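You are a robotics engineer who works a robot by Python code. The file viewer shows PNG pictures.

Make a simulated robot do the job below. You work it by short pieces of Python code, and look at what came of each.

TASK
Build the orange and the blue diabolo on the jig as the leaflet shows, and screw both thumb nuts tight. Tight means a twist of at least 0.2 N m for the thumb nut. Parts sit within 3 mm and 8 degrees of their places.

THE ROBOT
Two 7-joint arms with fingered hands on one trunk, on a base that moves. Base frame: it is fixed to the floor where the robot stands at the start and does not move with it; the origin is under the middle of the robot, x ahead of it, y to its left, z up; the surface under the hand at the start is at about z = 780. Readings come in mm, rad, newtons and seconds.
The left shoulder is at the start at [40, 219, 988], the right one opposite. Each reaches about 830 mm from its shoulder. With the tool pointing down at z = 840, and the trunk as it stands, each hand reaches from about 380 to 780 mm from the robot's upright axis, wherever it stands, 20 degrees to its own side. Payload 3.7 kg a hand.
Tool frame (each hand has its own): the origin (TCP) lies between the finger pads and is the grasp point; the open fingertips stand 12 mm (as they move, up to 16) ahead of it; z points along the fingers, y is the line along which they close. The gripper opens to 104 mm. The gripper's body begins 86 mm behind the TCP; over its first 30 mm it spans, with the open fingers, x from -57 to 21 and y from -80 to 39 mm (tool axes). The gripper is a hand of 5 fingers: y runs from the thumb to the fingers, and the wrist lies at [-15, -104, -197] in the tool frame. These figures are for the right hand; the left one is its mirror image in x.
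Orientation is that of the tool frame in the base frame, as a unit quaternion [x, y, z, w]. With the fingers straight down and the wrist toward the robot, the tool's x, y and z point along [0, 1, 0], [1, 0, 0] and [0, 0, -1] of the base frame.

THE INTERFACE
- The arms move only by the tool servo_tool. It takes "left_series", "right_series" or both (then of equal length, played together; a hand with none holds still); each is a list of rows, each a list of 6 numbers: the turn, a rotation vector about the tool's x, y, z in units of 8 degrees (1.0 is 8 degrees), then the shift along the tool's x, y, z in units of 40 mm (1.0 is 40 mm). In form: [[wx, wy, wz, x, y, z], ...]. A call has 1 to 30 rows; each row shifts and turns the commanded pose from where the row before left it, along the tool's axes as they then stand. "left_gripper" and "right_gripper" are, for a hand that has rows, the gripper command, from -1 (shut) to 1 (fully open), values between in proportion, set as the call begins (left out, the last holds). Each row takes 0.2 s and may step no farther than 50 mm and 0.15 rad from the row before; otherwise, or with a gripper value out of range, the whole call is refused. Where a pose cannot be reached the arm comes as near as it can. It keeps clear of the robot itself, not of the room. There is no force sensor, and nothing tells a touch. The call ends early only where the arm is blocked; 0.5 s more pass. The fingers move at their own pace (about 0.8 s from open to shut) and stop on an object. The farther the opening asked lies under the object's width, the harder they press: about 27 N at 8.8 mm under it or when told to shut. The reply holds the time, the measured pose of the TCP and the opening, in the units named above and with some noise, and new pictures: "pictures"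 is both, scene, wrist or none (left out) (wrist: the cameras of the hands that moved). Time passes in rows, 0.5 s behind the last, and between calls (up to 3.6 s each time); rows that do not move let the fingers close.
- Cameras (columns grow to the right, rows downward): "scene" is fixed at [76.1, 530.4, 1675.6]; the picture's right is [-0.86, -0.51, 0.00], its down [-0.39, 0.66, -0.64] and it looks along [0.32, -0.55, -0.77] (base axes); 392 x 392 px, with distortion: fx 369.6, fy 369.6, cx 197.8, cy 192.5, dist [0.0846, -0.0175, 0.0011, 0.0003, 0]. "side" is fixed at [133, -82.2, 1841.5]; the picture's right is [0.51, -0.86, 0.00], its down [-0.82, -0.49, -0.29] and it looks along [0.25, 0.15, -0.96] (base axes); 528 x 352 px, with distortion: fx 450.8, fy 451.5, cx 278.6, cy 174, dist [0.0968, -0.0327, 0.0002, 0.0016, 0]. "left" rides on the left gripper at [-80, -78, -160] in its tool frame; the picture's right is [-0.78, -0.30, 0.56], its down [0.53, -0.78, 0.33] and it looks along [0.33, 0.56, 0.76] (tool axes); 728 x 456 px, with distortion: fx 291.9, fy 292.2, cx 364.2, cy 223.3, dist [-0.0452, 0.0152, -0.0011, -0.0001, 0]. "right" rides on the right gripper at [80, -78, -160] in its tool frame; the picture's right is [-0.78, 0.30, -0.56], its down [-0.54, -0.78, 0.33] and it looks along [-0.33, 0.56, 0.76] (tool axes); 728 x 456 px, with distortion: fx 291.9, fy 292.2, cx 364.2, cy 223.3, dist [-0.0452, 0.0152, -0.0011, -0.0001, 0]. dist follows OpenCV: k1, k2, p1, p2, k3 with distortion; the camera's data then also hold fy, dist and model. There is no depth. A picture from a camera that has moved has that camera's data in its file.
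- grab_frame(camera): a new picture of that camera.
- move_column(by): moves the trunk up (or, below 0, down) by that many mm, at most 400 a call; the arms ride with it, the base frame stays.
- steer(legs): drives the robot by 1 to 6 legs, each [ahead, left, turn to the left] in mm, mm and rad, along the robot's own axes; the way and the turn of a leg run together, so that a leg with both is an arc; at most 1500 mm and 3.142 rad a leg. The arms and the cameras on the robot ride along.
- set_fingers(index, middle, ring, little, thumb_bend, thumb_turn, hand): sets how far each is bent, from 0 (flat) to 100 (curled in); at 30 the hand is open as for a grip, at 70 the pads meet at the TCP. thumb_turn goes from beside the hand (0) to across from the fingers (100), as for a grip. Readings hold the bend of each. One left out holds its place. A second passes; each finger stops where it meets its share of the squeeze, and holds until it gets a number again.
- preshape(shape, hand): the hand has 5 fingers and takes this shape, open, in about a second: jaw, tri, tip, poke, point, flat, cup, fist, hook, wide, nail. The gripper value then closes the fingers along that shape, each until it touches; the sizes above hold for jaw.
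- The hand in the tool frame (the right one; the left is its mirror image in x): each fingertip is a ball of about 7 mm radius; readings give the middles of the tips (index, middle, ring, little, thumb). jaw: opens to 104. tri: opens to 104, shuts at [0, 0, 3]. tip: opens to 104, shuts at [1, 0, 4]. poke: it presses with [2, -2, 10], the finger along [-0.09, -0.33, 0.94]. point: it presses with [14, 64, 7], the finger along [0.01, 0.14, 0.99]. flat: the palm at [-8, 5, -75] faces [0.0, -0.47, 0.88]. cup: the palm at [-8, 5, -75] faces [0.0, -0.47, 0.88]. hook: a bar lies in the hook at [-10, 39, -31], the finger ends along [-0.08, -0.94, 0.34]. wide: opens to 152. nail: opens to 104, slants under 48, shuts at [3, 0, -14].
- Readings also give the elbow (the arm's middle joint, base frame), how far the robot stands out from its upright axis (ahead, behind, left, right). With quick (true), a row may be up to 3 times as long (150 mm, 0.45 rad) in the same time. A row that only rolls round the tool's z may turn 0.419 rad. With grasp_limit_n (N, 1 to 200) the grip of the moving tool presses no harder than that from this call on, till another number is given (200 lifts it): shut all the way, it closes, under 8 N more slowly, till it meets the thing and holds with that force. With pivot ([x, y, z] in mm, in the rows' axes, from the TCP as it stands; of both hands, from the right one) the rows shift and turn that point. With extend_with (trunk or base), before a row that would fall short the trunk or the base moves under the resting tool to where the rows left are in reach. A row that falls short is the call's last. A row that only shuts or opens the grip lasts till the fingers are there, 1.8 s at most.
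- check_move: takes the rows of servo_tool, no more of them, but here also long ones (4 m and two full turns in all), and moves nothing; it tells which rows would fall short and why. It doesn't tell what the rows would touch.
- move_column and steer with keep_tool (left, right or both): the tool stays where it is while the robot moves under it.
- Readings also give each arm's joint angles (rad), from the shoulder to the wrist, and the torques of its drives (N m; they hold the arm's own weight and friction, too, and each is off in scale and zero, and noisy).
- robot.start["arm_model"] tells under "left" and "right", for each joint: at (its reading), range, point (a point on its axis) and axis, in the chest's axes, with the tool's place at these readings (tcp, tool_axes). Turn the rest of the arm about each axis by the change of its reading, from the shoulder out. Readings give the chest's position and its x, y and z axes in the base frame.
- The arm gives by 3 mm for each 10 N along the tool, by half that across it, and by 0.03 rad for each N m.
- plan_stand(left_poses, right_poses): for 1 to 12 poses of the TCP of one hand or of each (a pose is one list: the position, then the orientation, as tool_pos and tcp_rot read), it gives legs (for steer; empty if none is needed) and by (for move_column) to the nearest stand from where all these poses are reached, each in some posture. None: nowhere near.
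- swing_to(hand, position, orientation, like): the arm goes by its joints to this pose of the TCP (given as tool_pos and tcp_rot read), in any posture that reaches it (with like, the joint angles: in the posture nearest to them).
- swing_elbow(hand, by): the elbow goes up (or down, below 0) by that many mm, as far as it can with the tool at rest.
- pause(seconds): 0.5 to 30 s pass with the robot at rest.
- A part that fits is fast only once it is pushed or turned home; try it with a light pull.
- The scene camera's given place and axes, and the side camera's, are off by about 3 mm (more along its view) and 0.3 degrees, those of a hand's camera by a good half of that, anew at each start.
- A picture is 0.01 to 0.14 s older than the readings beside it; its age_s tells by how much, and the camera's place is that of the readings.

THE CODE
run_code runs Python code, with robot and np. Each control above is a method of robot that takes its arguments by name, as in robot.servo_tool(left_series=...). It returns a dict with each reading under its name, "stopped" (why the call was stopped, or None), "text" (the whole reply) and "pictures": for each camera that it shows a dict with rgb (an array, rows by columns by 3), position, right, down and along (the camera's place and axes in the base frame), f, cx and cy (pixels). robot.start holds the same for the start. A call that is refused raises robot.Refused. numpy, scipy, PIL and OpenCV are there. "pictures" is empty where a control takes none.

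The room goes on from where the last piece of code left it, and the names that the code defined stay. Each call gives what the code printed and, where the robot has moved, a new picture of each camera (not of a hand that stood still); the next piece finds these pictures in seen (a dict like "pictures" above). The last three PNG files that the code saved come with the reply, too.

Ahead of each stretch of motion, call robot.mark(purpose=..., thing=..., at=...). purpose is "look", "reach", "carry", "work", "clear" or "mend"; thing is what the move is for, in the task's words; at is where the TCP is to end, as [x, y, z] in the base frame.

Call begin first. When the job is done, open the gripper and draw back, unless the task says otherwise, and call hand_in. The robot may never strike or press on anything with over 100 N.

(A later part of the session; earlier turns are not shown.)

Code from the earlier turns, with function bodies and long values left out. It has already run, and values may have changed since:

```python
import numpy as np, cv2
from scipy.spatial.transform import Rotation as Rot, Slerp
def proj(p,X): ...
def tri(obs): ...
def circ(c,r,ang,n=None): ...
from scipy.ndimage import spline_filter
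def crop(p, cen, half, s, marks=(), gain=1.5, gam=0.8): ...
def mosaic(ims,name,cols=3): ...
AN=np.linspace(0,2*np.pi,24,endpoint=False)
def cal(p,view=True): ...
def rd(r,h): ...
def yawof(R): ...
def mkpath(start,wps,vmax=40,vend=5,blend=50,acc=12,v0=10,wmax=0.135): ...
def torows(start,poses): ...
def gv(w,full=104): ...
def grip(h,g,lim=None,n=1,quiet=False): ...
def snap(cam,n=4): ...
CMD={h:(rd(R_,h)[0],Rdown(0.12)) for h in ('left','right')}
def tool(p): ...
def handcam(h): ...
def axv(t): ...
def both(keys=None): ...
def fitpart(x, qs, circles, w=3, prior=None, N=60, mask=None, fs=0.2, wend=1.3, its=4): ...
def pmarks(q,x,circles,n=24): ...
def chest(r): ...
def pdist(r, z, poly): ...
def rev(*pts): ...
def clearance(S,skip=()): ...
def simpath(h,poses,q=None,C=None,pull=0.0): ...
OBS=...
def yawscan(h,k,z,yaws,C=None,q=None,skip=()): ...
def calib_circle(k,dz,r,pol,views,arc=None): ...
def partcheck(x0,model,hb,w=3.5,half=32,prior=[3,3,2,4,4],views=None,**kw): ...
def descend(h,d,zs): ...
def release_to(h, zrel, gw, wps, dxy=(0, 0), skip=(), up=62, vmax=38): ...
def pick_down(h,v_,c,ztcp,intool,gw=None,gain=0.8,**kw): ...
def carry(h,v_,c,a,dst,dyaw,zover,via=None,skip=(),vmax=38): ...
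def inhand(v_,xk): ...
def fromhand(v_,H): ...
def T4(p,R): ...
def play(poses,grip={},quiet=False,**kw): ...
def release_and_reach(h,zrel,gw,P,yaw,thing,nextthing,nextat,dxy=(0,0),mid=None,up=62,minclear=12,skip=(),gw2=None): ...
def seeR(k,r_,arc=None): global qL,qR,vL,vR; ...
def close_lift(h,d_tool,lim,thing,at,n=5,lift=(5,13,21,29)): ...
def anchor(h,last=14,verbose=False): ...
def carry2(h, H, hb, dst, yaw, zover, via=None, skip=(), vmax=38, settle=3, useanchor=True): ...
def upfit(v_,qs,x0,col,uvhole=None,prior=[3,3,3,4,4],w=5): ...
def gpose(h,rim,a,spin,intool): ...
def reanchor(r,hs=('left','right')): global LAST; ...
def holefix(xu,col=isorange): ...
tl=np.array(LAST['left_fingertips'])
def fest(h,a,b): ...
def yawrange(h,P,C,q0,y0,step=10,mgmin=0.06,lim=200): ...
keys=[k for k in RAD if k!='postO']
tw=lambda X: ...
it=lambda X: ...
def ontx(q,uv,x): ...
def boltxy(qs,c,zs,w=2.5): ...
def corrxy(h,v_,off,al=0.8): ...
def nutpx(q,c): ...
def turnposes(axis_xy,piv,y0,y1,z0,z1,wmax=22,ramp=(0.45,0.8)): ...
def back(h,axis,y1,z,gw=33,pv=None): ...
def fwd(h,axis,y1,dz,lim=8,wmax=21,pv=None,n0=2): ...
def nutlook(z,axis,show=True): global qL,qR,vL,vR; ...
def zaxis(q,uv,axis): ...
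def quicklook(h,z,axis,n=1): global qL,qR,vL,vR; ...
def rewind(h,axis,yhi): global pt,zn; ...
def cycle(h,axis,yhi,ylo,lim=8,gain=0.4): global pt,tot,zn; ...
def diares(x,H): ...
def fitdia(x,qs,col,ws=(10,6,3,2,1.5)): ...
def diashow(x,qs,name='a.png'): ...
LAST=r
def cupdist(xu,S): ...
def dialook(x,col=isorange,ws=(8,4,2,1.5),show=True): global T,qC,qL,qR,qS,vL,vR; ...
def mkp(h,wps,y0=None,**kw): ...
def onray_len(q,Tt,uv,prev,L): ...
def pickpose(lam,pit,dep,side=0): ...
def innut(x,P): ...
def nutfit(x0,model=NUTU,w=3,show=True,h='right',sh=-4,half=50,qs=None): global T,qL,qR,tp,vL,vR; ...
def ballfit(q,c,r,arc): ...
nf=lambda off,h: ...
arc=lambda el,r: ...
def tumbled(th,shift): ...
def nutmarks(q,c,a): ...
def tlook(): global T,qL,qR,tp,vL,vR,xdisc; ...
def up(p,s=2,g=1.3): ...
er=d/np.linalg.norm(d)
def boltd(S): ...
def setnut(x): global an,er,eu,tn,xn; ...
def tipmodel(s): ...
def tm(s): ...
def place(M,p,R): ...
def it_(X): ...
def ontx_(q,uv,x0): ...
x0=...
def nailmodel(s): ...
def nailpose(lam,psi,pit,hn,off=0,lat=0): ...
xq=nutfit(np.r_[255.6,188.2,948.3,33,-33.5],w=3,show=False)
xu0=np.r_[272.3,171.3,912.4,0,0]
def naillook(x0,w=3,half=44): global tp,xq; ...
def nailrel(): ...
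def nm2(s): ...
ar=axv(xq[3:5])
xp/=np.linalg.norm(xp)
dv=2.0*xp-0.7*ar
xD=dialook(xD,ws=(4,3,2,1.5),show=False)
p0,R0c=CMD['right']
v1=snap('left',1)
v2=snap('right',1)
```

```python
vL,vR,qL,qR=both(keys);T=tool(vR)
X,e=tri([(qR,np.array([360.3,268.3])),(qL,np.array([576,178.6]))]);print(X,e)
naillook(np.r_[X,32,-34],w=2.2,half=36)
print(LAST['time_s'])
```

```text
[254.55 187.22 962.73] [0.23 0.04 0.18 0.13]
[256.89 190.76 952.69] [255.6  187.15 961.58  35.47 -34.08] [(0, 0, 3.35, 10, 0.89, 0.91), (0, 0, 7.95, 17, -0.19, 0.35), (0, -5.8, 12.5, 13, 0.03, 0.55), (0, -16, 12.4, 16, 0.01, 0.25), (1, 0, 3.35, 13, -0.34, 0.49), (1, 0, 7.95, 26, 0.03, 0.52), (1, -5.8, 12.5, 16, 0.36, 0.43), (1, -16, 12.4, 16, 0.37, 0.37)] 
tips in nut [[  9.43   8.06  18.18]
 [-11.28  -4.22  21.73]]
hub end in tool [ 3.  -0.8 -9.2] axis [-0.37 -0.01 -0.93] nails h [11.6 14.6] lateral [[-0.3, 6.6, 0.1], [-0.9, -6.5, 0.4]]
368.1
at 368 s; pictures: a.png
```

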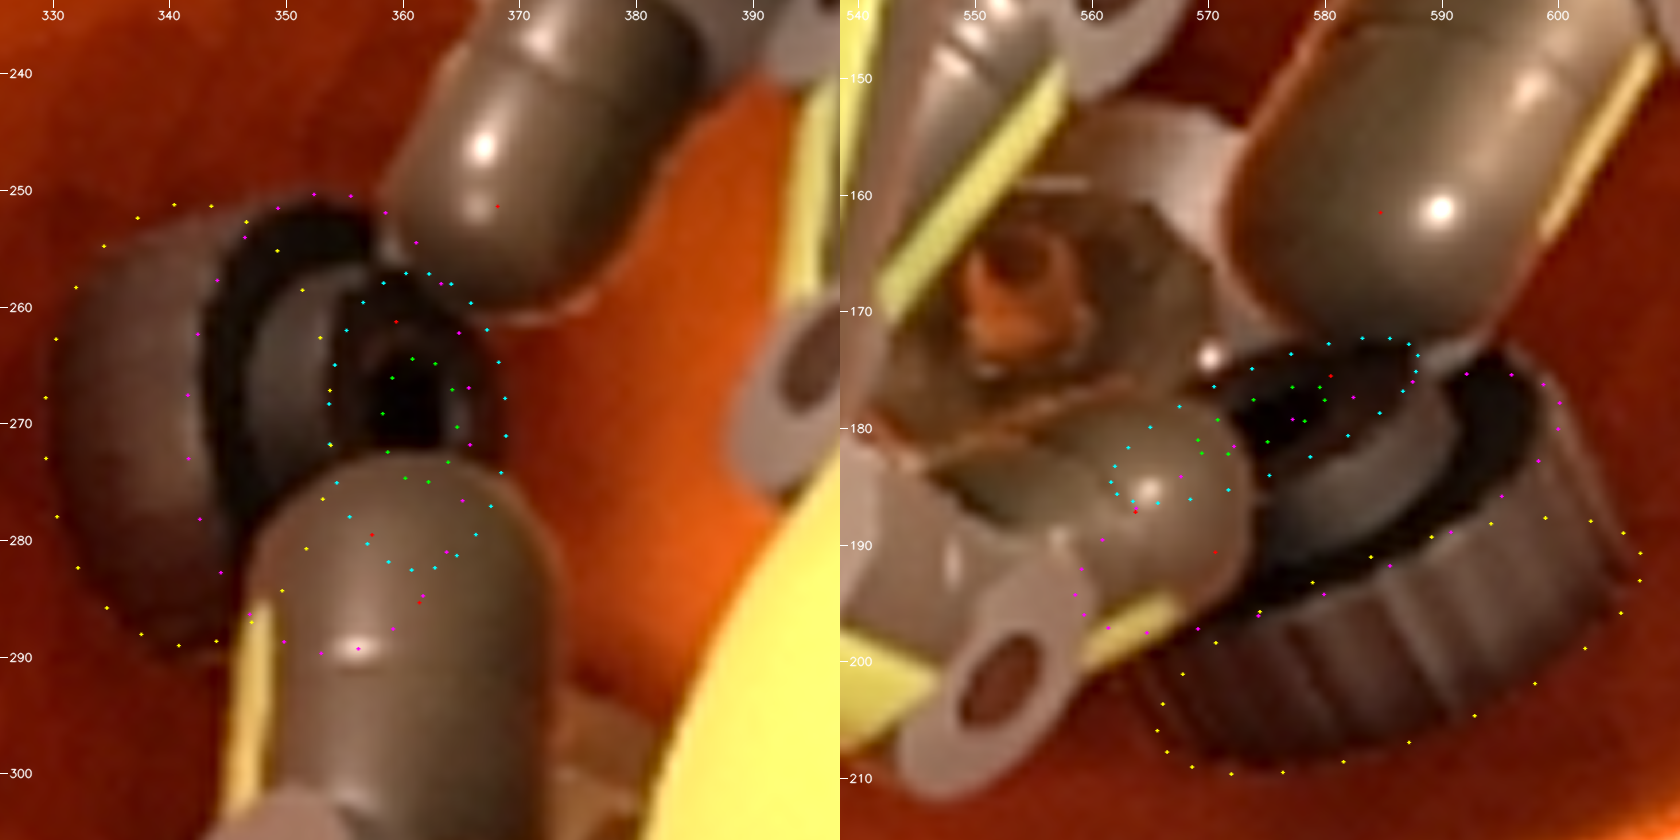

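```python
HN=np.array([3.5,-0.7,-10.0]);NT=np.array([0.37,0.01,0.93]);NT/=np.linalg.norm(NT)
print(OBS)
def hoposes(c,az,el,roll=0):
    # c: centre of the nut's top face; az, el: direction of the top face's normal
    n=np.array([np.cos(np.radians(el))*np.cos(np.radians(az)),np.cos(np.radians(el))*np.sin(np.radians(az)),np.sin(np.radians(el))])
    y=np.array([np.sin(np.radians(az)),-np.cos(np.radians(az)),0]);y=Rot.from_rotvec(n*np.radians(roll)).apply(y);x=np.cross(y,n)
    yt=np.array([0,1.,0]);yt-=NT*(NT@yt);yt/=np.linalg.norm(yt)
    RR=np.c_[x,y,n]@np.c_[np.cross(yt,NT),yt,NT].T;pR=c-RR@(HN+16*NT)
    zL=-n;yL=x;RL=np.c_[np.cross(yL,zL),yL,zL];pL=c-RL@np.array([0.4,1.5,-2.9])
    return (pR,RR),(pL,RL)
C=chest(LAST);out=[]
for c in ([400,-20,940],[400,20,960],[420,-40,980],[380,-60,980],[440,0,1000]):
  for az in(70,90,110):
    for el in(30,45,60):
        (pR,RR),(pL,RL)=hoposes(np.array(c,float),az,el)
        PR=mkpath(CMD['right'],[(CMD['right'][0]+[10,-10,70],CMD['right'][1]),(pR,RR)],wmax=0.3,vmax=80,acc=80,v0=80,vend=80)
        PL=mkpath(CMD['left'],[(pL,RL)],wmax=0.3,vmax=80,acc=80,v0=80,vend=80)
        sR=simpath('right',PR);sL=simpath('left',PL)
        cR=clearance(sR[-1][3])[0];cL=clearance(sL[-1][3])[0]
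        out.append((c,az,el,round(max(s[1] for s in sR),1),round(min(s[2] for s in sR),2),round(max(s[1] for s in sL),1),round(min(s[2] for s in sL),2),round(cR[0]),cR[1],round(cL[0]),cL[1],sR[-1][0].round(1).tolist()))
for o in out: print(*o)
```

```text
{'O': (array([272.48, 170.65]), 'full'), 'B': (array([272.64,  26.84]), 'post'), 'b2': (array([452.28, 203.61]), 'b'), 'blueDome': (array([559.03,  98.38]), 'dome'), 'blUp': (array([ 566.86, -215.23]), 'up')}
[400, -20, 940] 70 30 0.2 0.0 0.0 0.17 -57 table 0 table [0.2, 0.7, -0.4, 2.3, -2.9, 0.5, -1.0]
[400, -20, 940] 70 45 0.0 0.07 0.0 0.32 -93 table 27 O [0.1, 0.4, -0.3, 2.2, -2.8, 0.2, -1.2]
[400, -20, 940] 70 60 0.0 0.28 0.0 0.47 -127 table 50 O [0.1, 0.3, -0.4, 2.1, -2.5, -0.1, -1.4]
[400, -20, 940] 90 30 0.0 0.42 0.0 0.43 -38 table -34 O [0.5, 0.9, -0.6, 2.1, -1.2, 0.2, -2.4]
[400, -20, 940] 90 45 0.0 0.32 0.0 0.49 -99 table -6 O [0.3, 0.6, -0.4, 2.0, -0.9, 0.3, -2.7]
[400, -20, 940] 90 60 0.0 0.13 0.0 0.54 -147 table 35 O [0.1, 0.3, -0.2, 1.9, -0.8, 0.4, -2.9]
[400, -20, 940] 110 30 0.0 0.26 0.0 0.33 -64 table -33 O [0.6, 0.8, -0.5, 1.8, -0.8, 0.7, -2.7]
[400, -20, 940] 110 45 0.0 0.19 0.0 0.4 -110 table -17 O [0.5, 0.6, -0.4, 1.7, -0.6, 0.7, -2.8]
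[400, -20, 940] 110 60 0.0 0.14 0.0 0.47 -138 table 31 O [0.3, 0.5, -0.4, 1.7, -0.5, 0.7, -2.9]
[400, 20, 960] 70 30 3.6 0.0 0.0 0.1 -77 table 15 table [0.3, 0.5, -0.4, 2.3, -2.9, 0.6, -1.1]
[400, 20, 960] 70 45 0.2 0.0 0.0 0.26 -86 table 41 O [0.1, 0.3, -0.4, 2.2, -2.9, 0.3, -1.2]
[400, 20, 960] 70 60 0.0 0.06 0.0 0.42 -118 table 66 O [0.1, 0.1, -0.4, 2.1, -2.8, 0.0, -1.3]
[400, 20, 960] 90 30 0.0 0.4 0.0 0.3 -49 table -31 O [0.6, 0.9, -0.7, 2.1, -1.9, 0.2, -1.6]
[400, 20, 960] 90 45 0.0 0.43 0.0 0.48 -96 table 14 O [0.4, 0.6, -0.5, 2.1, -1.3, 0.1, -2.3]
[400, 20, 960] 90 60 0.0 0.28 0.0 0.55 -139 table 55 O [0.2, 0.3, -0.3, 2.0, -1.0, 0.3, -2.7]
[400, 20, 960] 110 30 0.0 0.41 0.0 0.35 -77 table -31 O [0.7, 0.7, -0.6, 1.8, -0.9, 0.6, -2.6]
[400, 20, 960] 110 45 0.0 0.3 0.0 0.42 -108 table 3 O [0.5, 0.6, -0.5, 1.8, -0.8, 0.6, -2.7]
[400, 20, 960] 110 60 0.0 0.22 0.0 0.49 -149 table 41 O [0.4, 0.4, -0.4, 1.8, -0.6, 0.6, -2.8]
[420, -40, 980] 70 30 0.0 0.08 0.0 0.2 -29 table 26 table [0.4, 0.8, -0.4, 2.3, -2.8, 0.5, -0.9]
[420, -40, 980] 70 45 0.0 0.13 0.0 0.34 -77 table 37 O [0.2, 0.5, -0.3, 2.2, -2.7, 0.3, -1.1]
[420, -40, 980] 70 60 0.0 0.31 0.0 0.47 -115 table 35 O [0.2, 0.3, -0.3, 2.1, -2.5, 0.0, -1.4]
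[420, -40, 980] 90 30 0.0 0.43 0.0 0.47 -9 table -9 O [0.6, 1.0, -0.6, 2.0, -1.1, 0.3, -2.3]
[420, -40, 980] 90 45 0.0 0.42 0.0 0.54 -78 table 37 O [0.4, 0.7, -0.4, 2.0, -0.9, 0.3, -2.5]
[420, -40, 980] 90 60 0.0 0.27 0.0 0.57 -133 table 61 O [0.3, 0.4, -0.2, 1.9, -0.8, 0.4, -2.7]
[420, -40, 980] 110 30 0.0 0.34 0.0 0.4 -57 table -20 O [0.7, 0.8, -0.5, 1.7, -0.7, 0.8, -2.7]
[420, -40, 980] 110 45 0.0 0.28 0.0 0.47 -84 table 23 O [0.6, 0.7, -0.4, 1.7, -0.6, 0.7, -2.7]
[420, -40, 980] 110 60 0.0 0.24 0.0 0.53 -126 table 63 O [0.4, 0.5, -0.4, 1.7, -0.5, 0.7, -2.8]
[380, -60, 980] 70 30 0.0 0.01 0.0 0.25 6 table 9 table [0.2, 1.0, -0.3, 2.4, -2.9, 0.4, -0.7]
[380, -60, 980] 70 45 0.0 0.11 0.0 0.38 -42 table 32 O [0.1, 0.6, -0.2, 2.3, -2.8, 0.3, -1.0]
[380, -60, 980] 70 60 0.0 0.2 0.0 0.51 -83 table 35 O [0.0, 0.4, -0.2, 2.2, -2.5, 0.0, -1.3]
[380, -60, 980] 90 30 0.0 0.36 0.0 0.43 9 table -14 table [0.4, 1.1, -0.4, 2.2, -1.0, 0.2, -2.4]
[380, -60, 980] 90 45 0.0 0.38 0.0 0.48 -51 table 18 O [0.2, 0.8, -0.3, 2.1, -0.8, 0.3, -2.6]
[380, -60, 980] 90 60 0.0 0.26 0.0 0.54 -104 table 50 O [0.1, 0.5, -0.2, 2.1, -0.8, 0.3, -2.7]
[380, -60, 980] 110 30 0.0 0.31 0.0 0.31 -34 table -47 O [0.6, 0.9, -0.5, 1.8, -0.7, 0.8, -2.7]
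[380, -60, 980] 110 45 0.0 0.26 0.0 0.39 -66 table 14 O [0.4, 0.8, -0.4, 1.8, -0.5, 0.7, -2.7]
[380, -60, 980] 110 60 0.0 0.23 0.0 0.47 -111 table 62 O [0.3, 0.6, -0.3, 1.9, -0.5, 0.7, -2.8]
[440, 0, 1000] 70 30 0.0 0.03 0.0 0.14 -69 table 47 table [0.6, 0.7, -0.5, 2.2, -2.8, 0.6, -0.9]
[440, 0, 1000] 70 45 0.0 0.0 0.0 0.28 -107 table 51 O [0.4, 0.4, -0.4, 2.2, -2.9, 0.4, -1.0]
[440, 0, 1000] 70 60 0.0 0.11 0.0 0.42 -142 table 47 O [0.3, 0.2, -0.3, 2.0, -2.7, 0.1, -1.2]
[440, 0, 1000] 90 30 0.0 0.43 0.0 0.35 -25 table 13 table [0.8, 0.9, -0.8, 2.0, -1.5, 0.2, -1.9]
[440, 0, 1000] 90 45 0.0 0.42 0.0 0.49 -80 table 58 O [0.6, 0.7, -0.6, 2.0, -1.2, 0.2, -2.3]
[440, 0, 1000] 90 60 0.0 0.41 0.0 0.6 -145 table 90 O [0.4, 0.4, -0.4, 1.9, -1.0, 0.3, -2.6]
[440, 0, 1000] 110 30 0.0 0.4 0.0 0.45 -53 table 9 O [0.8, 0.7, -0.6, 1.7, -0.9, 0.8, -2.6]
[440, 0, 1000] 110 45 0.0 0.37 0.0 0.52 -97 table 53 O [0.7, 0.6, -0.5, 1.7, -0.7, 0.7, -2.6]
[440, 0, 1000] 110 60 0.0 0.31 0.0 0.57 -138 table 89 O [0.5, 0.4, -0.4, 1.7, -0.6, 0.6, -2.7]
at 368 s; pictures: none, as the robot has not moved
```

```python
out=[]
for c in ([400,-60,980],[400,-60,1020],[420,-30,1050],[380,-40,1050]):
  for az in(80,95,110):
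    for el in(5,20,35):
      for roll in(-40,-20,0,20,40):
        (pR,RR),(pL,RL)=hoposes(np.array(c,float),az,el,roll)
        PR=mkpath(CMD['right'],[(CMD['right'][0]+[10,-10,70],CMD['right'][1]),(pR,RR)],wmax=0.4,vmax=100,acc=100,v0=100,vend=100)
        PL=mkpath(CMD['left'],[(pL,RL)],wmax=0.4,vmax=100,acc=100,v0=100,vend=100)
        sR=simpath('right',PR);sL=simpath('left',PL)
        cR=clearance(sR[-1][3])[0];cL=clearance(sL[-1][3])[0]
        sc_=min(cR[0],cL[0],200*min(s[2] for s in sR+sL))-50*max(s[1] for s in sR+sL)
        out.append((round(sc_),c,az,el,roll,round(min(s[2] for s in sR),2),round(min(s[2] for s in sL),2),round(cR[0]),cR[1],round(cL[0]),cL[1],sR[-1][0].round(1).tolist(),sL[-1][0].round(1).tolist(),sR[-1][3][7,:3].round().tolist()))
out.sort(key=lambda o:-o[0])
for o in out[:22]: print(*o)
print()
for o in [o for o in out if o[1][2]<1000][:8]: print(*o)
print(LAST['right_elbow'],LAST['left_elbow'],LAST['left_joint angles'])
```

```text
59 [380, -40, 1050] 80 35 40 0.41 0.57 80 table 59 O [1.0, 1.2, -0.7, 2.1, -1.0, 0.5, -1.5] [1.6, 0.6, -1.3, 1.8, 2.0, -0.3, 0.3] [97.0, -442.0, 926.0]
50 [420, -30, 1050] 80 35 40 0.47 0.61 50 table 67 O [1.0, 1.0, -0.8, 2.0, -1.0, 0.6, -1.5] [1.6, 0.5, -1.2, 1.6, 2.1, -0.5, 0.0] [132.0, -421.0, 915.0]
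49 [420, -30, 1050] 80 35 20 0.41 0.48 49 table 61 O [1.0, 1.1, -0.8, 2.1, -1.6, 0.3, -1.3] [1.4, 0.4, -1.1, 1.5, 2.4, -0.7, -0.6] [118.0, -430.0, 917.0]
46 [380, -40, 1050] 80 35 20 0.27 0.55 79 table 46 O [1.0, 1.2, -0.8, 2.2, -1.7, 0.2, -1.1] [1.4, 0.5, -1.1, 1.7, 2.3, -0.6, -0.5] [82.0, -449.0, 933.0]
43 [380, -40, 1050] 95 35 40 0.45 0.47 43 table 57 O [1.0, 1.0, -0.7, 1.9, -0.7, 0.8, -1.9] [1.7, 0.6, -1.4, 2.0, 0.8, -0.4, 1.5] [133.0, -419.0, 908.0]
33 [400, -60, 1020] 80 35 40 0.48 0.57 59 table 33 O [0.9, 1.1, -0.7, 2.0, -0.9, 0.5, -1.8] [1.5, 0.5, -1.3, 1.7, 2.0, -0.3, 0.2] [92.0, -440.0, 911.0]
30 [420, -30, 1050] 80 20 40 0.49 0.59 65 table 30 O [1.3, 1.0, -0.9, 1.9, -1.2, 0.8, -1.3] [1.3, 0.5, -1.1, 1.7, 2.3, -0.3, -0.2] [145.0, -421.0, 953.0]
27 [400, -60, 1020] 80 35 20 0.37 0.55 55 table 27 O [0.8, 1.2, -0.7, 2.1, -1.2, 0.2, -1.7] [1.4, 0.4, -1.1, 1.6, 2.3, -0.6, -0.5] [75.0, -447.0, 913.0]
27 [380, -40, 1050] 95 35 20 0.45 0.48 27 table 51 O [0.8, 1.1, -0.6, 2.0, -0.9, 0.6, -2.0] [1.7, 0.6, -1.4, 1.9, 1.5, -0.2, 0.5] [110.0, -426.0, 892.0]
26 [380, -40, 1050] 95 35 0 0.38 0.48 26 table 40 O [0.7, 1.0, -0.5, 2.1, -1.1, 0.3, -2.1] [1.4, 0.5, -1.1, 1.8, 2.2, -0.5, -0.6] [94.0, -424.0, 870.0]
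25 [420, -30, 1050] 110 35 40 0.41 0.45 25 table 55 O [1.2, 0.7, -0.8, 1.4, -0.6, 1.2, -2.0] [1.7, 0.6, -1.4, 2.0, 0.5, -0.7, 1.8] [204.0, -361.0, 913.0]
24 [400, -60, 1020] 95 35 40 0.44 0.5 29 table 24 O [0.9, 1.0, -0.7, 1.8, -0.7, 0.9, -2.0] [1.6, 0.5, -1.4, 1.9, 0.8, -0.4, 1.4] [130.0, -417.0, 898.0]
24 [380, -40, 1050] 80 35 0 0.18 0.38 24 table 47 O [0.5, 1.0, -0.4, 2.3, -2.5, 0.4, -0.9] [1.4, 0.4, -1.0, 1.5, 2.5, -0.8, -1.0] [84.0, -415.0, 843.0]
21 [380, -40, 1050] 110 35 40 0.42 0.35 21 table 57 O [1.1, 0.9, -0.8, 1.6, -0.6, 1.2, -2.0] [1.8, 0.5, -1.4, 2.1, 0.5, -0.8, 1.9] [174.0, -389.0, 909.0]
17 [400, -60, 980] 80 35 20 0.38 0.53 31 table 17 O [0.6, 1.2, -0.6, 2.1, -1.1, 0.2, -2.0] [1.3, 0.4, -1.1, 1.6, 2.3, -0.6, -0.6] [67.0, -442.0, 888.0]
17 [420, -30, 1050] 95 35 40 0.44 0.56 17 table 63 O [1.1, 0.9, -0.8, 1.7, -0.8, 0.9, -1.9] [1.7, 0.6, -1.5, 1.9, 1.1, -0.3, 1.3] [165.0, -395.0, 905.0]
15 [380, -40, 1050] 80 20 -20 0.13 0.18 36 table 15 table [0.6, 1.0, -0.4, 2.4, -2.6, 0.5, -1.1] [1.2, 0.3, -0.9, 1.3, 2.7, -1.1, -1.5] [89.0, -417.0, 851.0]
13 [400, -60, 1020] 110 35 40 0.41 0.38 13 table 23 O [1.1, 0.9, -0.8, 1.5, -0.6, 1.3, -2.1] [1.6, 0.5, -1.4, 2.1, 0.4, -0.8, 1.9] [175.0, -386.0, 901.0]
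11 [420, -30, 1050] 80 20 0 0.33 0.21 49 table 11 table [1.0, 1.1, -0.7, 2.2, -2.1, 0.5, -1.1] [1.2, 0.3, -0.9, 1.3, 2.7, -0.9, -1.2] [122.0, -426.0, 912.0]
9 [400, -60, 1020] 95 35 20 0.44 0.49 9 table 24 O [0.8, 1.0, -0.6, 1.9, -0.8, 0.6, -2.2] [1.6, 0.5, -1.5, 1.8, 1.6, -0.1, 0.4] [106.0, -422.0, 878.0]
9 [380, -40, 1050] 80 20 40 0.45 0.55 96 table 9 O [1.2, 1.2, -0.8, 2.1, -1.2, 0.8, -1.3] [1.4, 0.6, -1.2, 1.8, 2.1, -0.2, 0.1] [111.0, -441.0, 958.0]
7 [400, -60, 1020] 80 20 -20 0.23 0.21 15 table 7 table [0.5, 1.0, -0.3, 2.3, -2.5, 0.3, -1.3] [1.2, 0.2, -0.9, 1.2, 2.6, -1.1, -1.6] [70.0, -418.0, 839.0]

17 [400, -60, 980] 80 35 20 0.38 0.53 31 table 17 O [0.6, 1.2, -0.6, 2.1, -1.1, 0.2, -2.0] [1.3, 0.4, -1.1, 1.6, 2.3, -0.6, -0.6] [67.0, -442.0, 888.0]
6 [400, -60, 980] 80 35 40 0.48 0.55 34 table 6 O [0.7, 1.1, -0.7, 2.0, -0.8, 0.5, -1.9] [1.4, 0.5, -1.3, 1.7, 1.9, -0.3, 0.1] [83.0, -438.0, 894.0]
-8 [400, -60, 980] 95 35 20 0.44 0.46 3 table -8 O [0.7, 1.0, -0.6, 1.9, -0.7, 0.6, -2.3] [1.6, 0.6, -1.5, 1.8, 1.4, -0.1, 0.5] [96.0, -419.0, 860.0]
-8 [400, -60, 980] 110 5 -20 0.05 0.25 -3 table -8 table [0.8, 0.9, -0.5, 1.8, -0.9, 0.8, -2.9] [1.2, 0.5, -1.3, 1.7, 0.7, 0.5, 0.2] [120.0, -408.0, 863.0]
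-10 [400, -60, 980] 95 5 20 0.48 0.41 74 table -10 O [1.1, 1.1, -0.8, 1.9, -1.2, 0.9, -1.9] [1.3, 0.5, -1.6, 1.8, 1.4, 0.6, 0.3] [121.0, -433.0, 939.0]
-13 [400, -60, 980] 80 20 -20 0.25 0.21 -6 table -13 table [0.3, 0.9, -0.3, 2.3, -2.5, 0.3, -1.4] [1.2, 0.2, -0.9, 1.2, 2.7, -1.2, -1.7] [52.0, -408.0, 814.0]
-14 [400, -60, 980] 95 20 20 0.47 0.42 37 table -14 O [0.9, 1.1, -0.7, 1.9, -0.9, 0.7, -2.1] [1.2, 0.5, -1.3, 1.8, 0.9, 0.1, 0.7] [105.0, -433.0, 907.0]
-15 [400, -60, 980] 80 5 -40 0.23 0.11 5 table -15 table [0.3, 1.0, -0.3, 2.3, -2.5, 0.2, -1.8] [1.1, 0.0, -0.8, 0.9, 2.8, -1.5, -2.1] [55.0, -413.0, 823.0]
[276.6, -253.2, 966.1] [98.7, 568.6, 1061.9] [2.087, 1.168, -1.408, 1.932, 1.925, -1.431, 0.148]
at 368 s; pictures: none, as the robot has not moved
```

```python
HO=(np.array([400,-50,1040.]),80,38,40)
(pR,RR),(pL,RL)=hoposes(*HO)
p0,R0c=CMD['right']
PR=mkpath(CMD['right'],[(p0+[4,-4,85],R0c,35),(pR,RR)],vmax=26,wmax=0.1,acc=6,v0=6,vend=4)
pre=pL-RL[:,2]*55
PL0=mkpath(CMD['left'],[(np.array([400,190,1110.]),Rot.from_rotvec(0.45*Rot.from_matrix(RL@CMD['left'][1].T).as_rotvec()).as_matrix()@CMD['left'][1],80),(pre,RL)],vmax=30,wmax=0.1,acc=7,v0=6,vend=4)
print(len(PR),len(PL0),yawof(RR),yawof(RL))
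n=max(len(PR)+3,len(PL0)+10);PL=[CMD['left']]*(n-len(PL0))+PL0;PRf=PR+[PR[-1]]*(n-len(PR))
def pair(PR,PL):
    sR=simpath('right',PR);sL=simpath('left',PL)
    for i,(a,b) in enumerate(zip(sR,sL)):
        d=(np.linalg.norm(a[3][:,None,:3]-b[3][None,:,:3],axis=2)-a[3][:,None,3]-b[3][None,:,3]).min()
        cR=clearance(a[3])[0];cL=clearance(b[3])[0]
        print(i,'R',PR[i][0].round(),round(a[1]),round(a[2],2),round(cR[0]),cR[1],'elb',a[3][7,:3].round(),'| L',PL[i][0].round(),round(b[1]),round(b[2],2),round(cL[0]),cL[1],'| arms',round(d))
pair(PRf,PL)
for h,P in(('right',PRf),('left',PL)):
    rows=np.array(torows(CMD[h],P));print(h,np.linalg.norm(rows[:,:3],axis=1).max()*np.radians(8),np.linalg.norm(rows[:,3:],axis=1).max()*40)
for p_,R_ in PR[:8]:
    S=np.r_[place(nm2(12.5),p_,R_),np.c_[circ(p_+R_@(HN+16*NT),12.5,AN,R_@NT),0*AN]];print(cupdist(xu0,S)[0].min().round(1),end=' ')
if n<=30: print(robot.check_move(left_series=torows(CMD['left'],PL),right_series=torows(CMD['right'],PRf))['text'])
```

```text
27 16 17.783796387889524 -46.26812170935165
0 R [256. 190. 961.] 0 0.43 -7 O elb [ 278. -249.  972.] | L [ 340.  300. 1015.] 0 0.57 108 O | arms 94
1 R [256. 189. 976.] 0 0.43 8 O elb [ 279. -247.  981.] | L [ 340.  300. 1015.] 0 0.57 108 O | arms 89
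2 R [257. 188. 997.] 0 0.43 29 O elb [ 280. -244.  994.] | L [ 340.  300. 1015.] 0 0.57 108 O | arms 83
3 R [ 260.  185. 1022.] 0 0.43 54 O elb [ 280. -242. 1009.] | L [ 340.  300. 1015.] 0 0.57 108 O | arms 81
4 R [ 266.  174. 1037.] 0 0.47 69 O elb [ 278. -249. 1015.] | L [ 340.  300. 1015.] 0 0.57 108 O | arms 86
5 R [ 273.  162. 1037.] 0 0.52 71 O elb [ 275. -259. 1010.] | L [ 340.  300. 1015.] 0 0.57 108 O | arms 92
6 R [ 280.  151. 1036.] 0 0.57 72 O elb [ 271. -270. 1005.] | L [ 340.  300. 1015.] 0 0.57 108 O | arms 101
7 R [ 286.  139. 1036.] 0 0.62 71 O elb [ 267. -281.  999.] | L [ 340.  300. 1015.] 0 0.57 108 O | arms 111
8 R [ 293.  127. 1036.] 0 0.64 72 O elb [ 262. -293.  992.] | L [ 340.  300. 1015.] 0 0.57 108 O | arms 124
9 R [ 300.  116. 1035.] 0 0.64 75 O elb [ 256. -304.  985.] | L [ 340.  300. 1015.] 0 0.57 108 O | arms 139
10 R [ 306.  104. 1035.] 0 0.64 79 O elb [ 249. -316.  978.] | L [ 340.  300. 1015.] 0 0.57 108 O | arms 155
11 R [ 313.   92. 1035.] 0 0.64 83 table elb [ 242. -327.  971.] | L [ 340.  300. 1015.] 0 0.57 108 O | arms 171
12 R [ 320.   81. 1034.] 0 0.63 76 table elb [ 234. -338.  964.] | L [ 340.  300. 1015.] 0 0.57 108 O | arms 185
13 R [ 326.   69. 1034.] 0 0.63 69 table elb [ 225. -349.  957.] | L [ 340.  300. 1015.] 0 0.57 108 O | arms 200
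14 R [ 333.   57. 1034.] 0 0.62 61 table elb [ 215. -360.  949.] | L [ 344.  294. 1021.] 0 0.58 110 O | arms 212
15 R [ 340.   46. 1033.] 0 0.61 55 table elb [ 204. -371.  943.] | L [ 350.  282. 1030.] 0 0.6 115 O | arms 221
16 R [ 346.   34. 1033.] 0 0.6 48 table elb [ 193. -381.  936.] | L [ 358.  267. 1044.] 0 0.63 120 O | arms 229
17 R [ 353.   23. 1033.] 0 0.59 42 table elb [ 181. -390.  930.] | L [ 369.  247. 1061.] 0 0.67 126 O | arms 237
18 R [ 360.   11. 1032.] 0 0.58 37 table elb [ 169. -399.  925.] | L [ 380.  225. 1077.] 0 0.72 133 O | arms 238
19 R [ 366.   -1. 1032.] 0 0.57 32 table elb [ 156. -407.  920.] | L [ 389.  200. 1090.] 0 0.76 137 O | arms 236
20 R [ 373.  -12. 1032.] 0 0.55 28 table elb [ 143. -415.  916.] | L [ 396.  172. 1097.] 0 0.73 137 O | arms 229
21 R [ 379.  -23. 1031.] 0 0.54 49 table elb [ 131. -421.  913.] | L [ 400.  143. 1098.] 0 0.71 133 O | arms 218
22 R [ 384.  -32. 1031.] 0 0.52 46 table elb [ 122. -426.  911.] | L [ 402.  114. 1095.] 0 0.71 126 O | arms 202
23 R [ 388.  -39. 1031.] 0 0.51 43 table elb [ 114. -430.  910.] | L [ 403.   85. 1090.] 0 0.71 119 O | arms 184
24 R [ 392.  -45. 1031.] 0 0.5 42 table elb [ 108. -432.  909.] | L [ 404.   60. 1085.] 0 0.72 115 O | arms 167
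25 R [ 394.  -49. 1031.] 0 0.49 40 table elb [ 104. -434.  908.] | L [ 405.   38. 1080.] 0 0.72 114 O | arms 152
26 R [ 396.  -52. 1031.] 0 0.49 60 table elb [ 102. -435.  908.] | L [ 405.   20. 1077.] 0 0.73 115 O | arms 139
27 R [ 396.  -52. 1031.] 0 0.49 59 table elb [ 102. -435.  907.] | L [ 406.    7. 1074.] 0 0.73 109 O | arms 128
28 R [ 396.  -52. 1031.] 0 0.49 59 table elb [ 102. -435.  907.] | L [ 406.   -3. 1073.] 0 0.74 101 O | arms 120
29 R [ 396.  -52. 1031.] 0 0.49 59 table elb [ 102. -435.  907.] | L [ 406.   -9. 1071.] 0 0.74 96 O | arms 115
right 0.10327656904209673 25.39433974316649
left 0.08795106241669337 29.334256430785327
11.5 16.8 29.5 51.1 64.0 63.6 63.4 57.9 every row is in reach
left fingertips at the last pose, as now bent (base frame): [[411.0, -30.0, 1090.0], [426.0, -26.0, 1081.0], [429.0, 42.0, 1089.0], [438.0, 52.0, 1087.0], [390.0, 2.0, 1055.0]]
right fingertips at the last pose, as now bent (base frame): [[408.0, -62.0, 1021.0], [392.0, -103.0, 1003.0], [382.0, -106.0, 989.0], [375.0, -109.0, 979.0], [387.0, -70.0, 1032.0]]
at 368 s; pictures: scene, side
```

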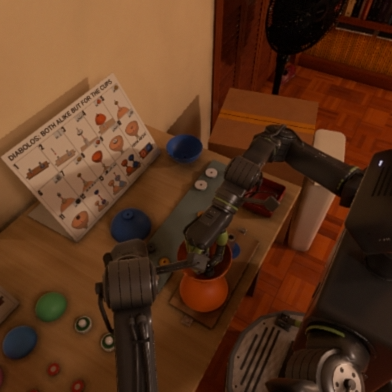

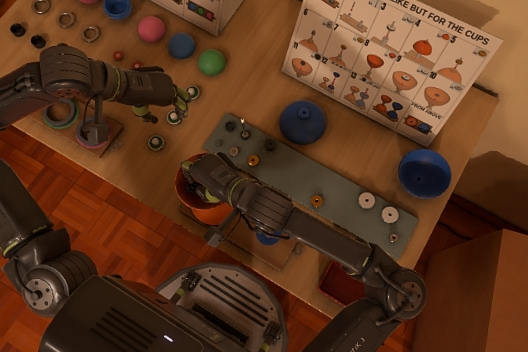

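```python
robot.mark(purpose='mend',thing='thumb nut',at=[float(a) for a in pR])
play({'right':PRf,'left':PL},{'left':gv(40)})
print(LAST['right_elbow'],LAST['left_elbow'])
vR=snap('right',2);vL=snap('left',2)
mosaic([up(vR,2),up(vL,2)],'a.png',cols=1)
```

```text
right pos [ 395.4  -52.1 1029.3] yaw 17.8 tilt [-4.71 53.32] err [-0.19 -0.06 -1.27] w 10.1 q [ 0.9   1.12 -0.7   2.04 -0.89  0.5  -1.69]
   tips [[4.7, 12.6, -14.5], [-9.7, -3.4, -56.9], [-24.0, -4.3, -64.1], [-35.9, -6.0, -70.2], [2.6, -12.7, -15.1]] bend [74.0, 100.0, 100.0, 100.0, 50.0, 100.0]
left pos [ 405.6  -11.5 1073.2] yaw -46.2 tilt [ -8.01 -44.53] err [-0.37 -2.69  1.83] w 39.7 q [ 1.68  0.6  -1.28  1.68  2.18 -0.52  0.08]
   tips [[-8.8, 27.1, 3.9], [9.6, 27.1, 3.9], [25.4, -6.7, -54.5], [35.4, -9.1, -62.2], [-0.6, -27.7, 3.0]] bend [54.0, 55.0, 95.0, 96.0, 55.0, 100.0]
[100.4, -434.8, 907.3] [245.4, 446.5, 1023.2]
at 375 s; pictures: scene, right, left, side, a.png
```

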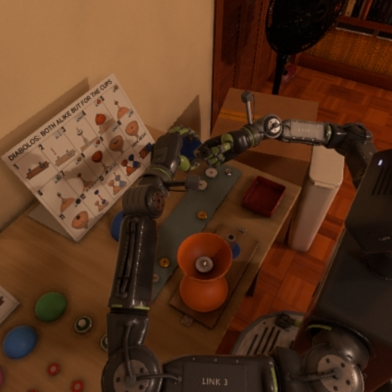

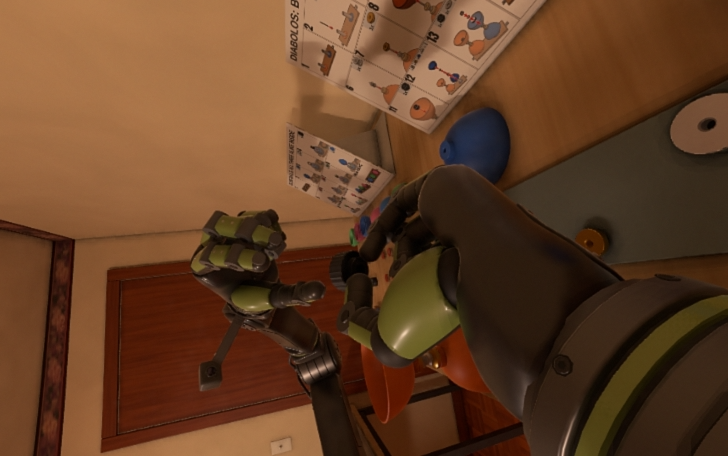

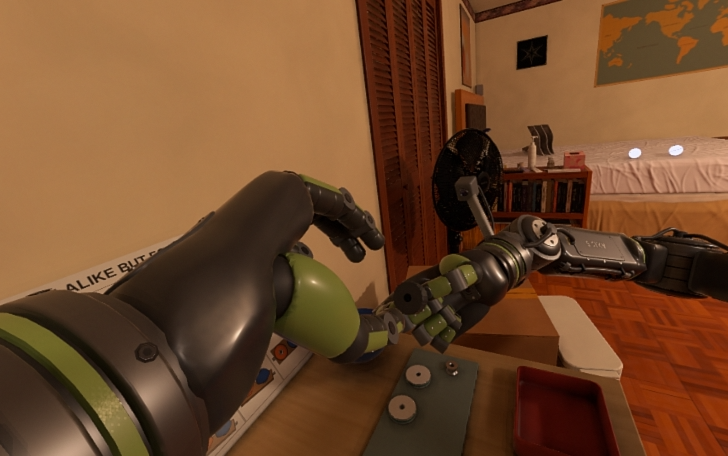

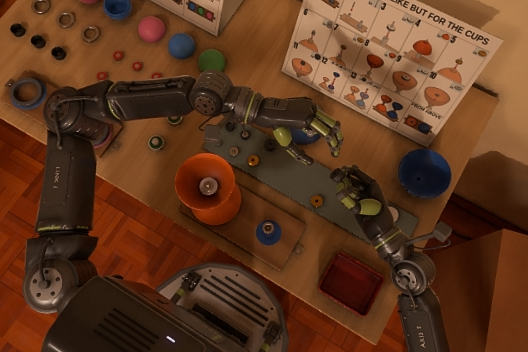

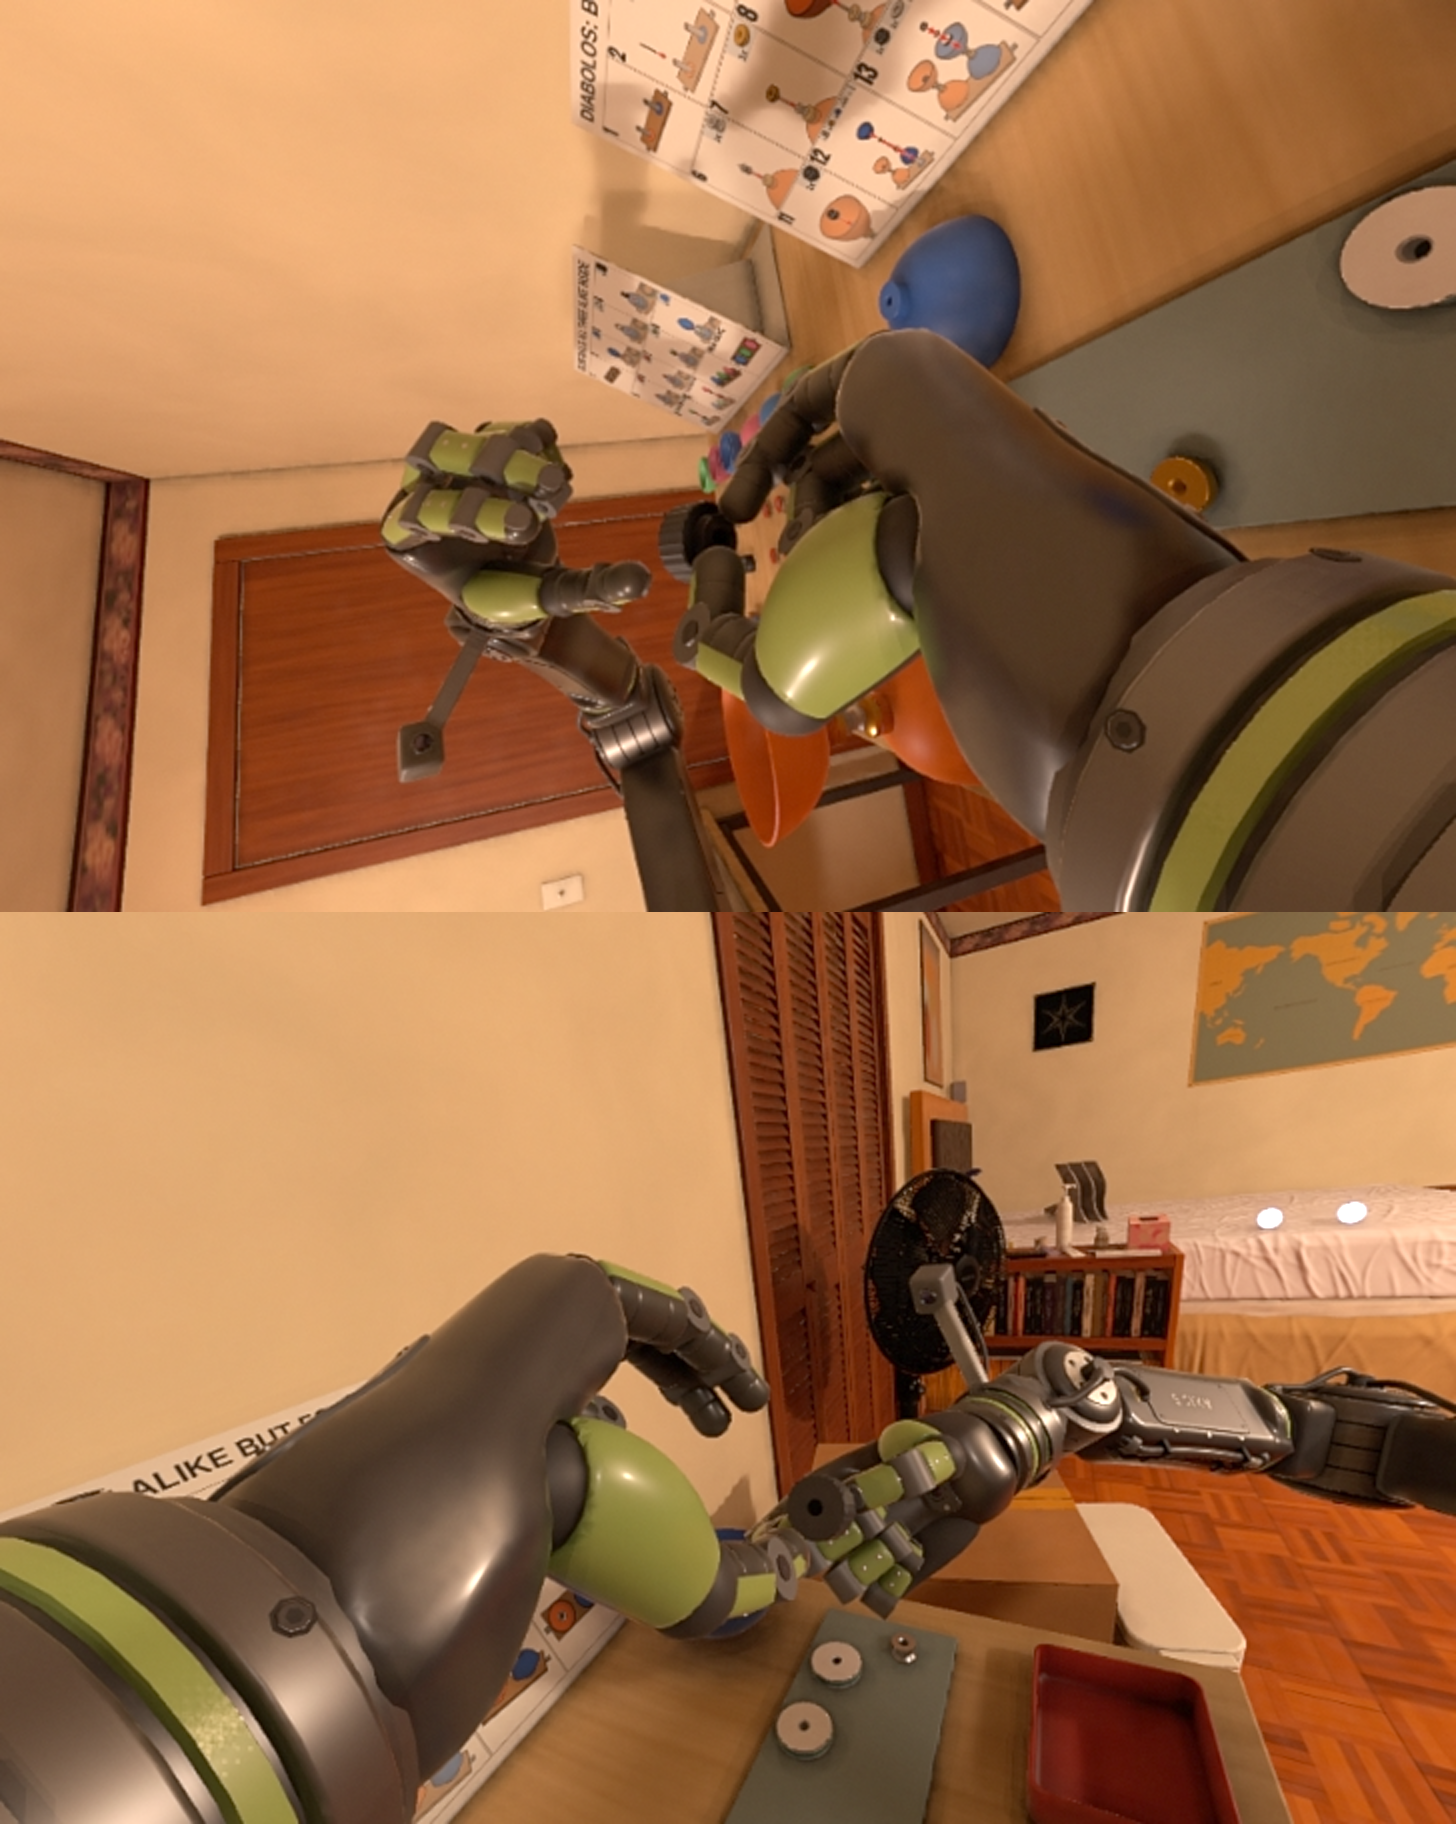

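```python
def toframe(q,p,R):
    o=dict(q);o['position']=R.T@(q['position']-p)
    for k in('right','down','along'): o[k]=R.T@q[k]
    return o
def hcam(v):
    h=v['cam'];q=handcam(h);q['rgb']=v['rgb'];q['cam']=h;return cal(q,False)
def fromframe(q,p,R):
    o=dict(q);o['position']=R@q['position']+p
    for k in('right','down','along'): o[k]=R@q[k]
    return o
def holook(n=3,t=np.zeros(3)):
    global vR,vL,cL,cR,TRL
    vR=snap('right',n);vL=snap('left',n);TL=rd(LAST,'left');TR=rd(LAST,'right')
    cL=hcam(vL);TRL=(TL[1].T@(TR[0]-TL[0])+t,TL[1].T@TR[1]);cR=fromframe(hcam(vR),*TRL)
    c=TRL[0]+TRL[1]@(HN+16*NT);a=-TRL[1]@NT;return np.r_[c,np.degrees(np.arctan(a[:2]/a[2]))]
NH=[(0,12.4,'all',0,[1]),(0,3.25,'all',0,[1]),(0.3,12.5,(-80,80),0,[0]),(10,12.5,(-80,80),0,[0]),(16,8,'all',0,[0])]
x0=holook();print(x0)
tl=np.array(LAST['left_fingertips'])[[0,1,4]]
mosaic([crop(cR,(305,285),56,8,pmarks(cR,x0,NH)+[proj(cR,tl)],2.4),crop(cL,(400,290),56,8,pmarks(cL,x0,NH)+[proj(cL,tl)],2.4)],'a.png')
print(proj(cR,cL['position']),proj(cL,cR['position']))
```

```text
Traceback (most recent call last):
  File "code214", line 17, in <module>
    x0=holook();print(x0)
  File "code214", line 14, in holook
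    cL=hcam(vL);TRL=(TL[1].T@(TR[0]-TL[0])+t,TL[1].T@TR[1]);cR=fromframe(hcam(vR),*TRL)
  File "code214", line 6, in hcam
    h=v['cam'];q=handcam(h);q['rgb']=v['rgb'];q['cam']=h;return cal(q,False)
                                                                ~~~^^^^^^^^^
TypeError: 'numpy.ndarray' object is not callable
at 375 s; pictures: none, as the robot has not moved
```

```python
pLpre=pre.copy() if isinstance(pre,np.ndarray) else pLpre
def pre(p):
    if 'spl' not in p: p['spl']=np.stack([spline_filter(np.asarray(p['rgb'][...,k],float),3,mode='nearest') for k in range(3)],-1)
    return p['spl']
x0=holook();print(x0)
tl=np.array(LAST['left_fingertips'])[[0,1,4]]
mosaic([crop(cR,(305,285),56,8,pmarks(cR,x0,NH)+[proj(cR,tl)],2.4),crop(cL,(400,290),56,8,pmarks(cL,x0,NH)+[proj(cL,tl)],2.4)],'a.png')
print(proj(cR,cL['position']),proj(cL,cR['position']))
mosaic([crop(cR,(212,372),20,12,[proj(cR,cL['position'])],2.4),crop(cL,(466,192),20,12,[proj(cL,cR['position'])],2.4)],'b.png')
```

```text
[ 2.99 -1.77 51.95  0.26 -0.25]
[[210.76 368.35]] [[464.75 193.61]]
at 375 s; pictures: a.png, b.png
```

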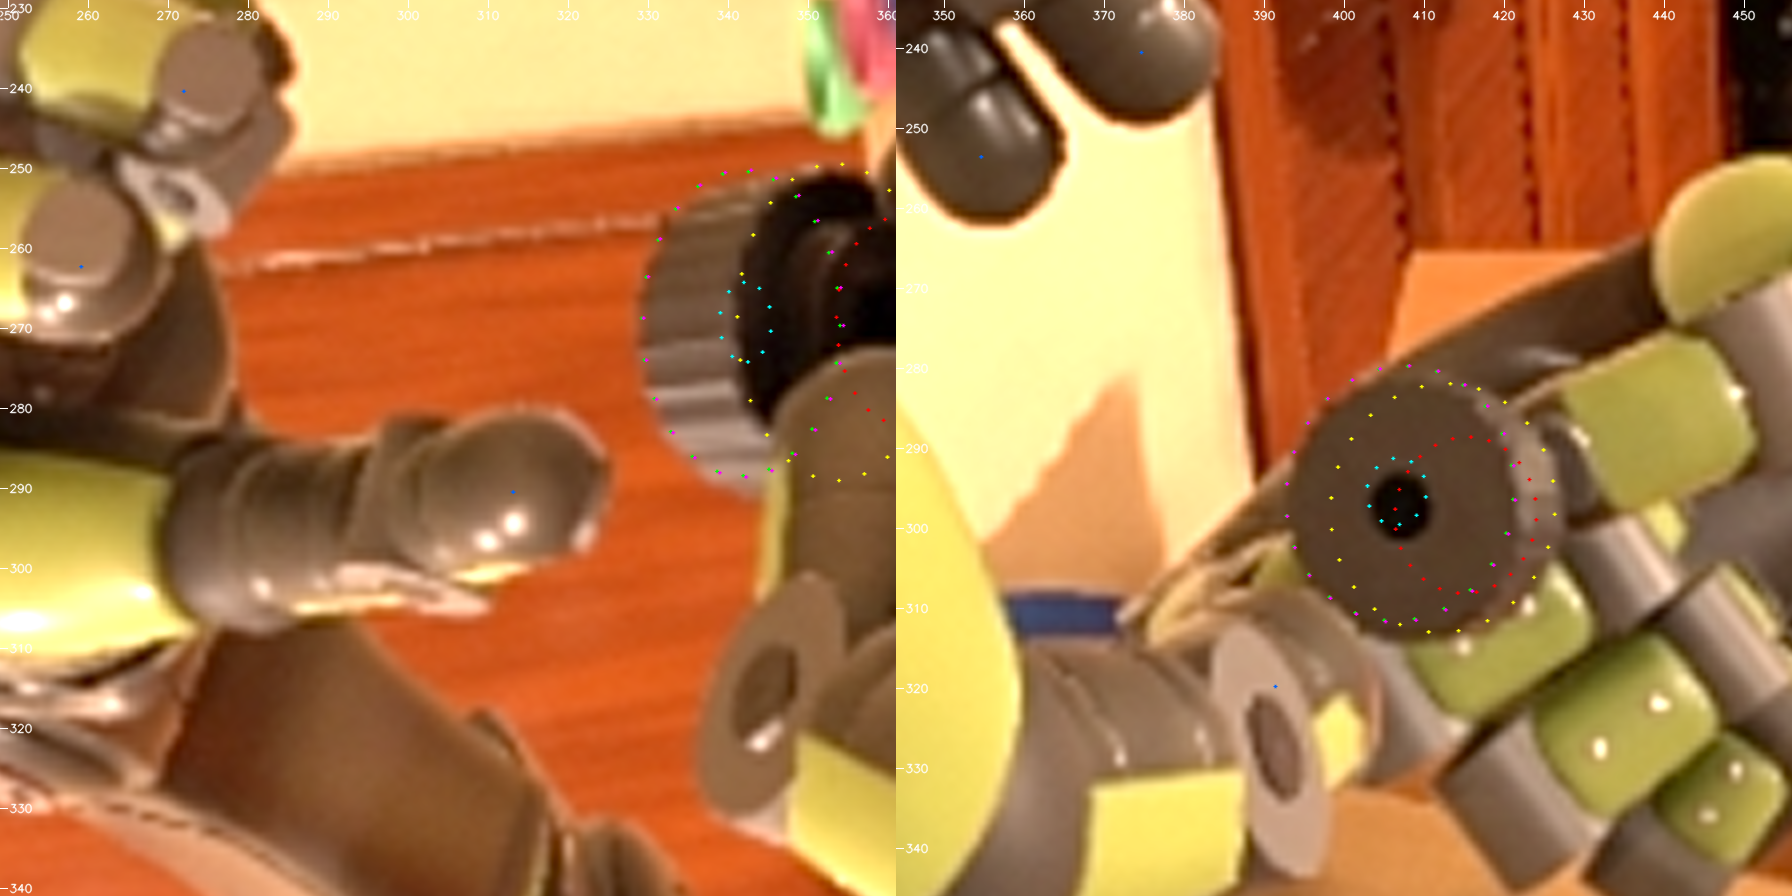

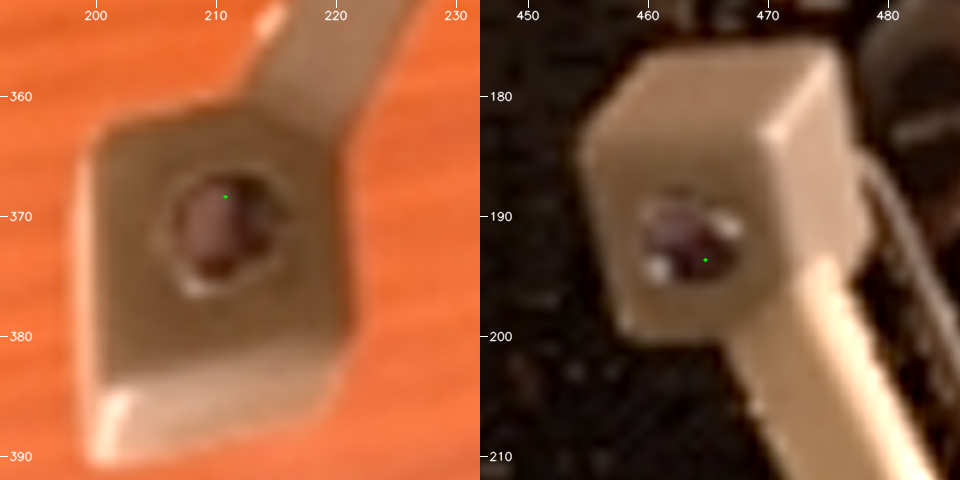

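```python
def hofit(x0,show=True):
    xa,ia=fitpart(x0,[cL,cL],[c for c in NH if c[4]==[1]],w=3,prior=(x0,[3,3,1.5,4,4]))
    xb,ib=fitpart(np.r_[0.5*(xa[:3]+x0[:3]),x0[3:]],[cR,cL],NH,w=2.5,prior=(x0,[3,3,2,3,3]))
    print('pred',x0,'left only',xa,'both',xb,ib)
    tl=np.array(LAST['left_fingertips'])[[0,1,4]]
    if show: mosaic([crop(c,proj(c,xb[:3])[0],46,9,pmarks(c,xb,NH)+[proj(c,tl)],2.4) for c in(cR,cL)],'a.png')
    return xa,xb
xa,xb=hofit(x0,False)
GN=np.array([0.4,1.5,-3.2])
def homove(xb,stand,n=6):
    p0,R0c=CMD['left'];d=xb[:3]-GN-[0,0,stand]
    return mkpath(CMD['left'],[(p0+R0c@d,R0c)],vmax=12,v0=5,vend=2,acc=4)
P=homove(0.5*(xa+xb),17)
robot.mark(purpose='mend',thing='thumb nut',at=[float(a) for a in pL])
play({'left':P})
x0=holook();xa,xb=hofit(x0)
```

```text
pred [ 2.99 -1.77 51.95  0.26 -0.25] left only [ 1.2  -5.37 46.55 -4.18  7.04] both [ 2.7  -3.85 50.58  1.97  4.52] [(0, 0.3, 12.5, 22, 0.1, 0.15), (0, 10, 12.5, 20, 0.53, 0.65), (0, 16, 8, 20, 0.02, 0.14), (1, 0, 12.4, 49, 0.03, 0.33), (1, 0, 3.25, 23, 0.03, 0.07)]
left pos [ 398.6  -33.  1046.4] yaw -46.3 tilt [ -8.05 -44.47] err [-0.52 -1.13  0.9 ] w 39.7 q [ 1.67  0.57 -1.34  1.72  2.12 -0.42  0.13]
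   tips [[-8.8, 27.1, 3.9], [9.6, 27.1, 3.9], [25.4, -6.7, -54.5], [35.4, -9.1, -62.2], [-0.6, -27.7, 3.0]] bend [54.0, 55.0, 95.0, 96.0, 55.0, 100.0]
pred [ 0.26  6.21 18.01  0.33 -0.1 ] left only [-0.63  1.4  15.26  2.78  8.56] both [ 0.01  2.04 16.65  3.22 11.09] [(0, 0.3, 12.5, 21, 0.03, 0.29), (0, 10, 12.5, 8, -0.18, 0.44), (0, 16, 8, 23, 0.16, 0.37), (1, 0, 12.4, 49, 0.04, 0.22), (1, 0, 3.25, 23, 0.01, 0.12)]
at 377 s; pictures: scene, left, side, a.png
```

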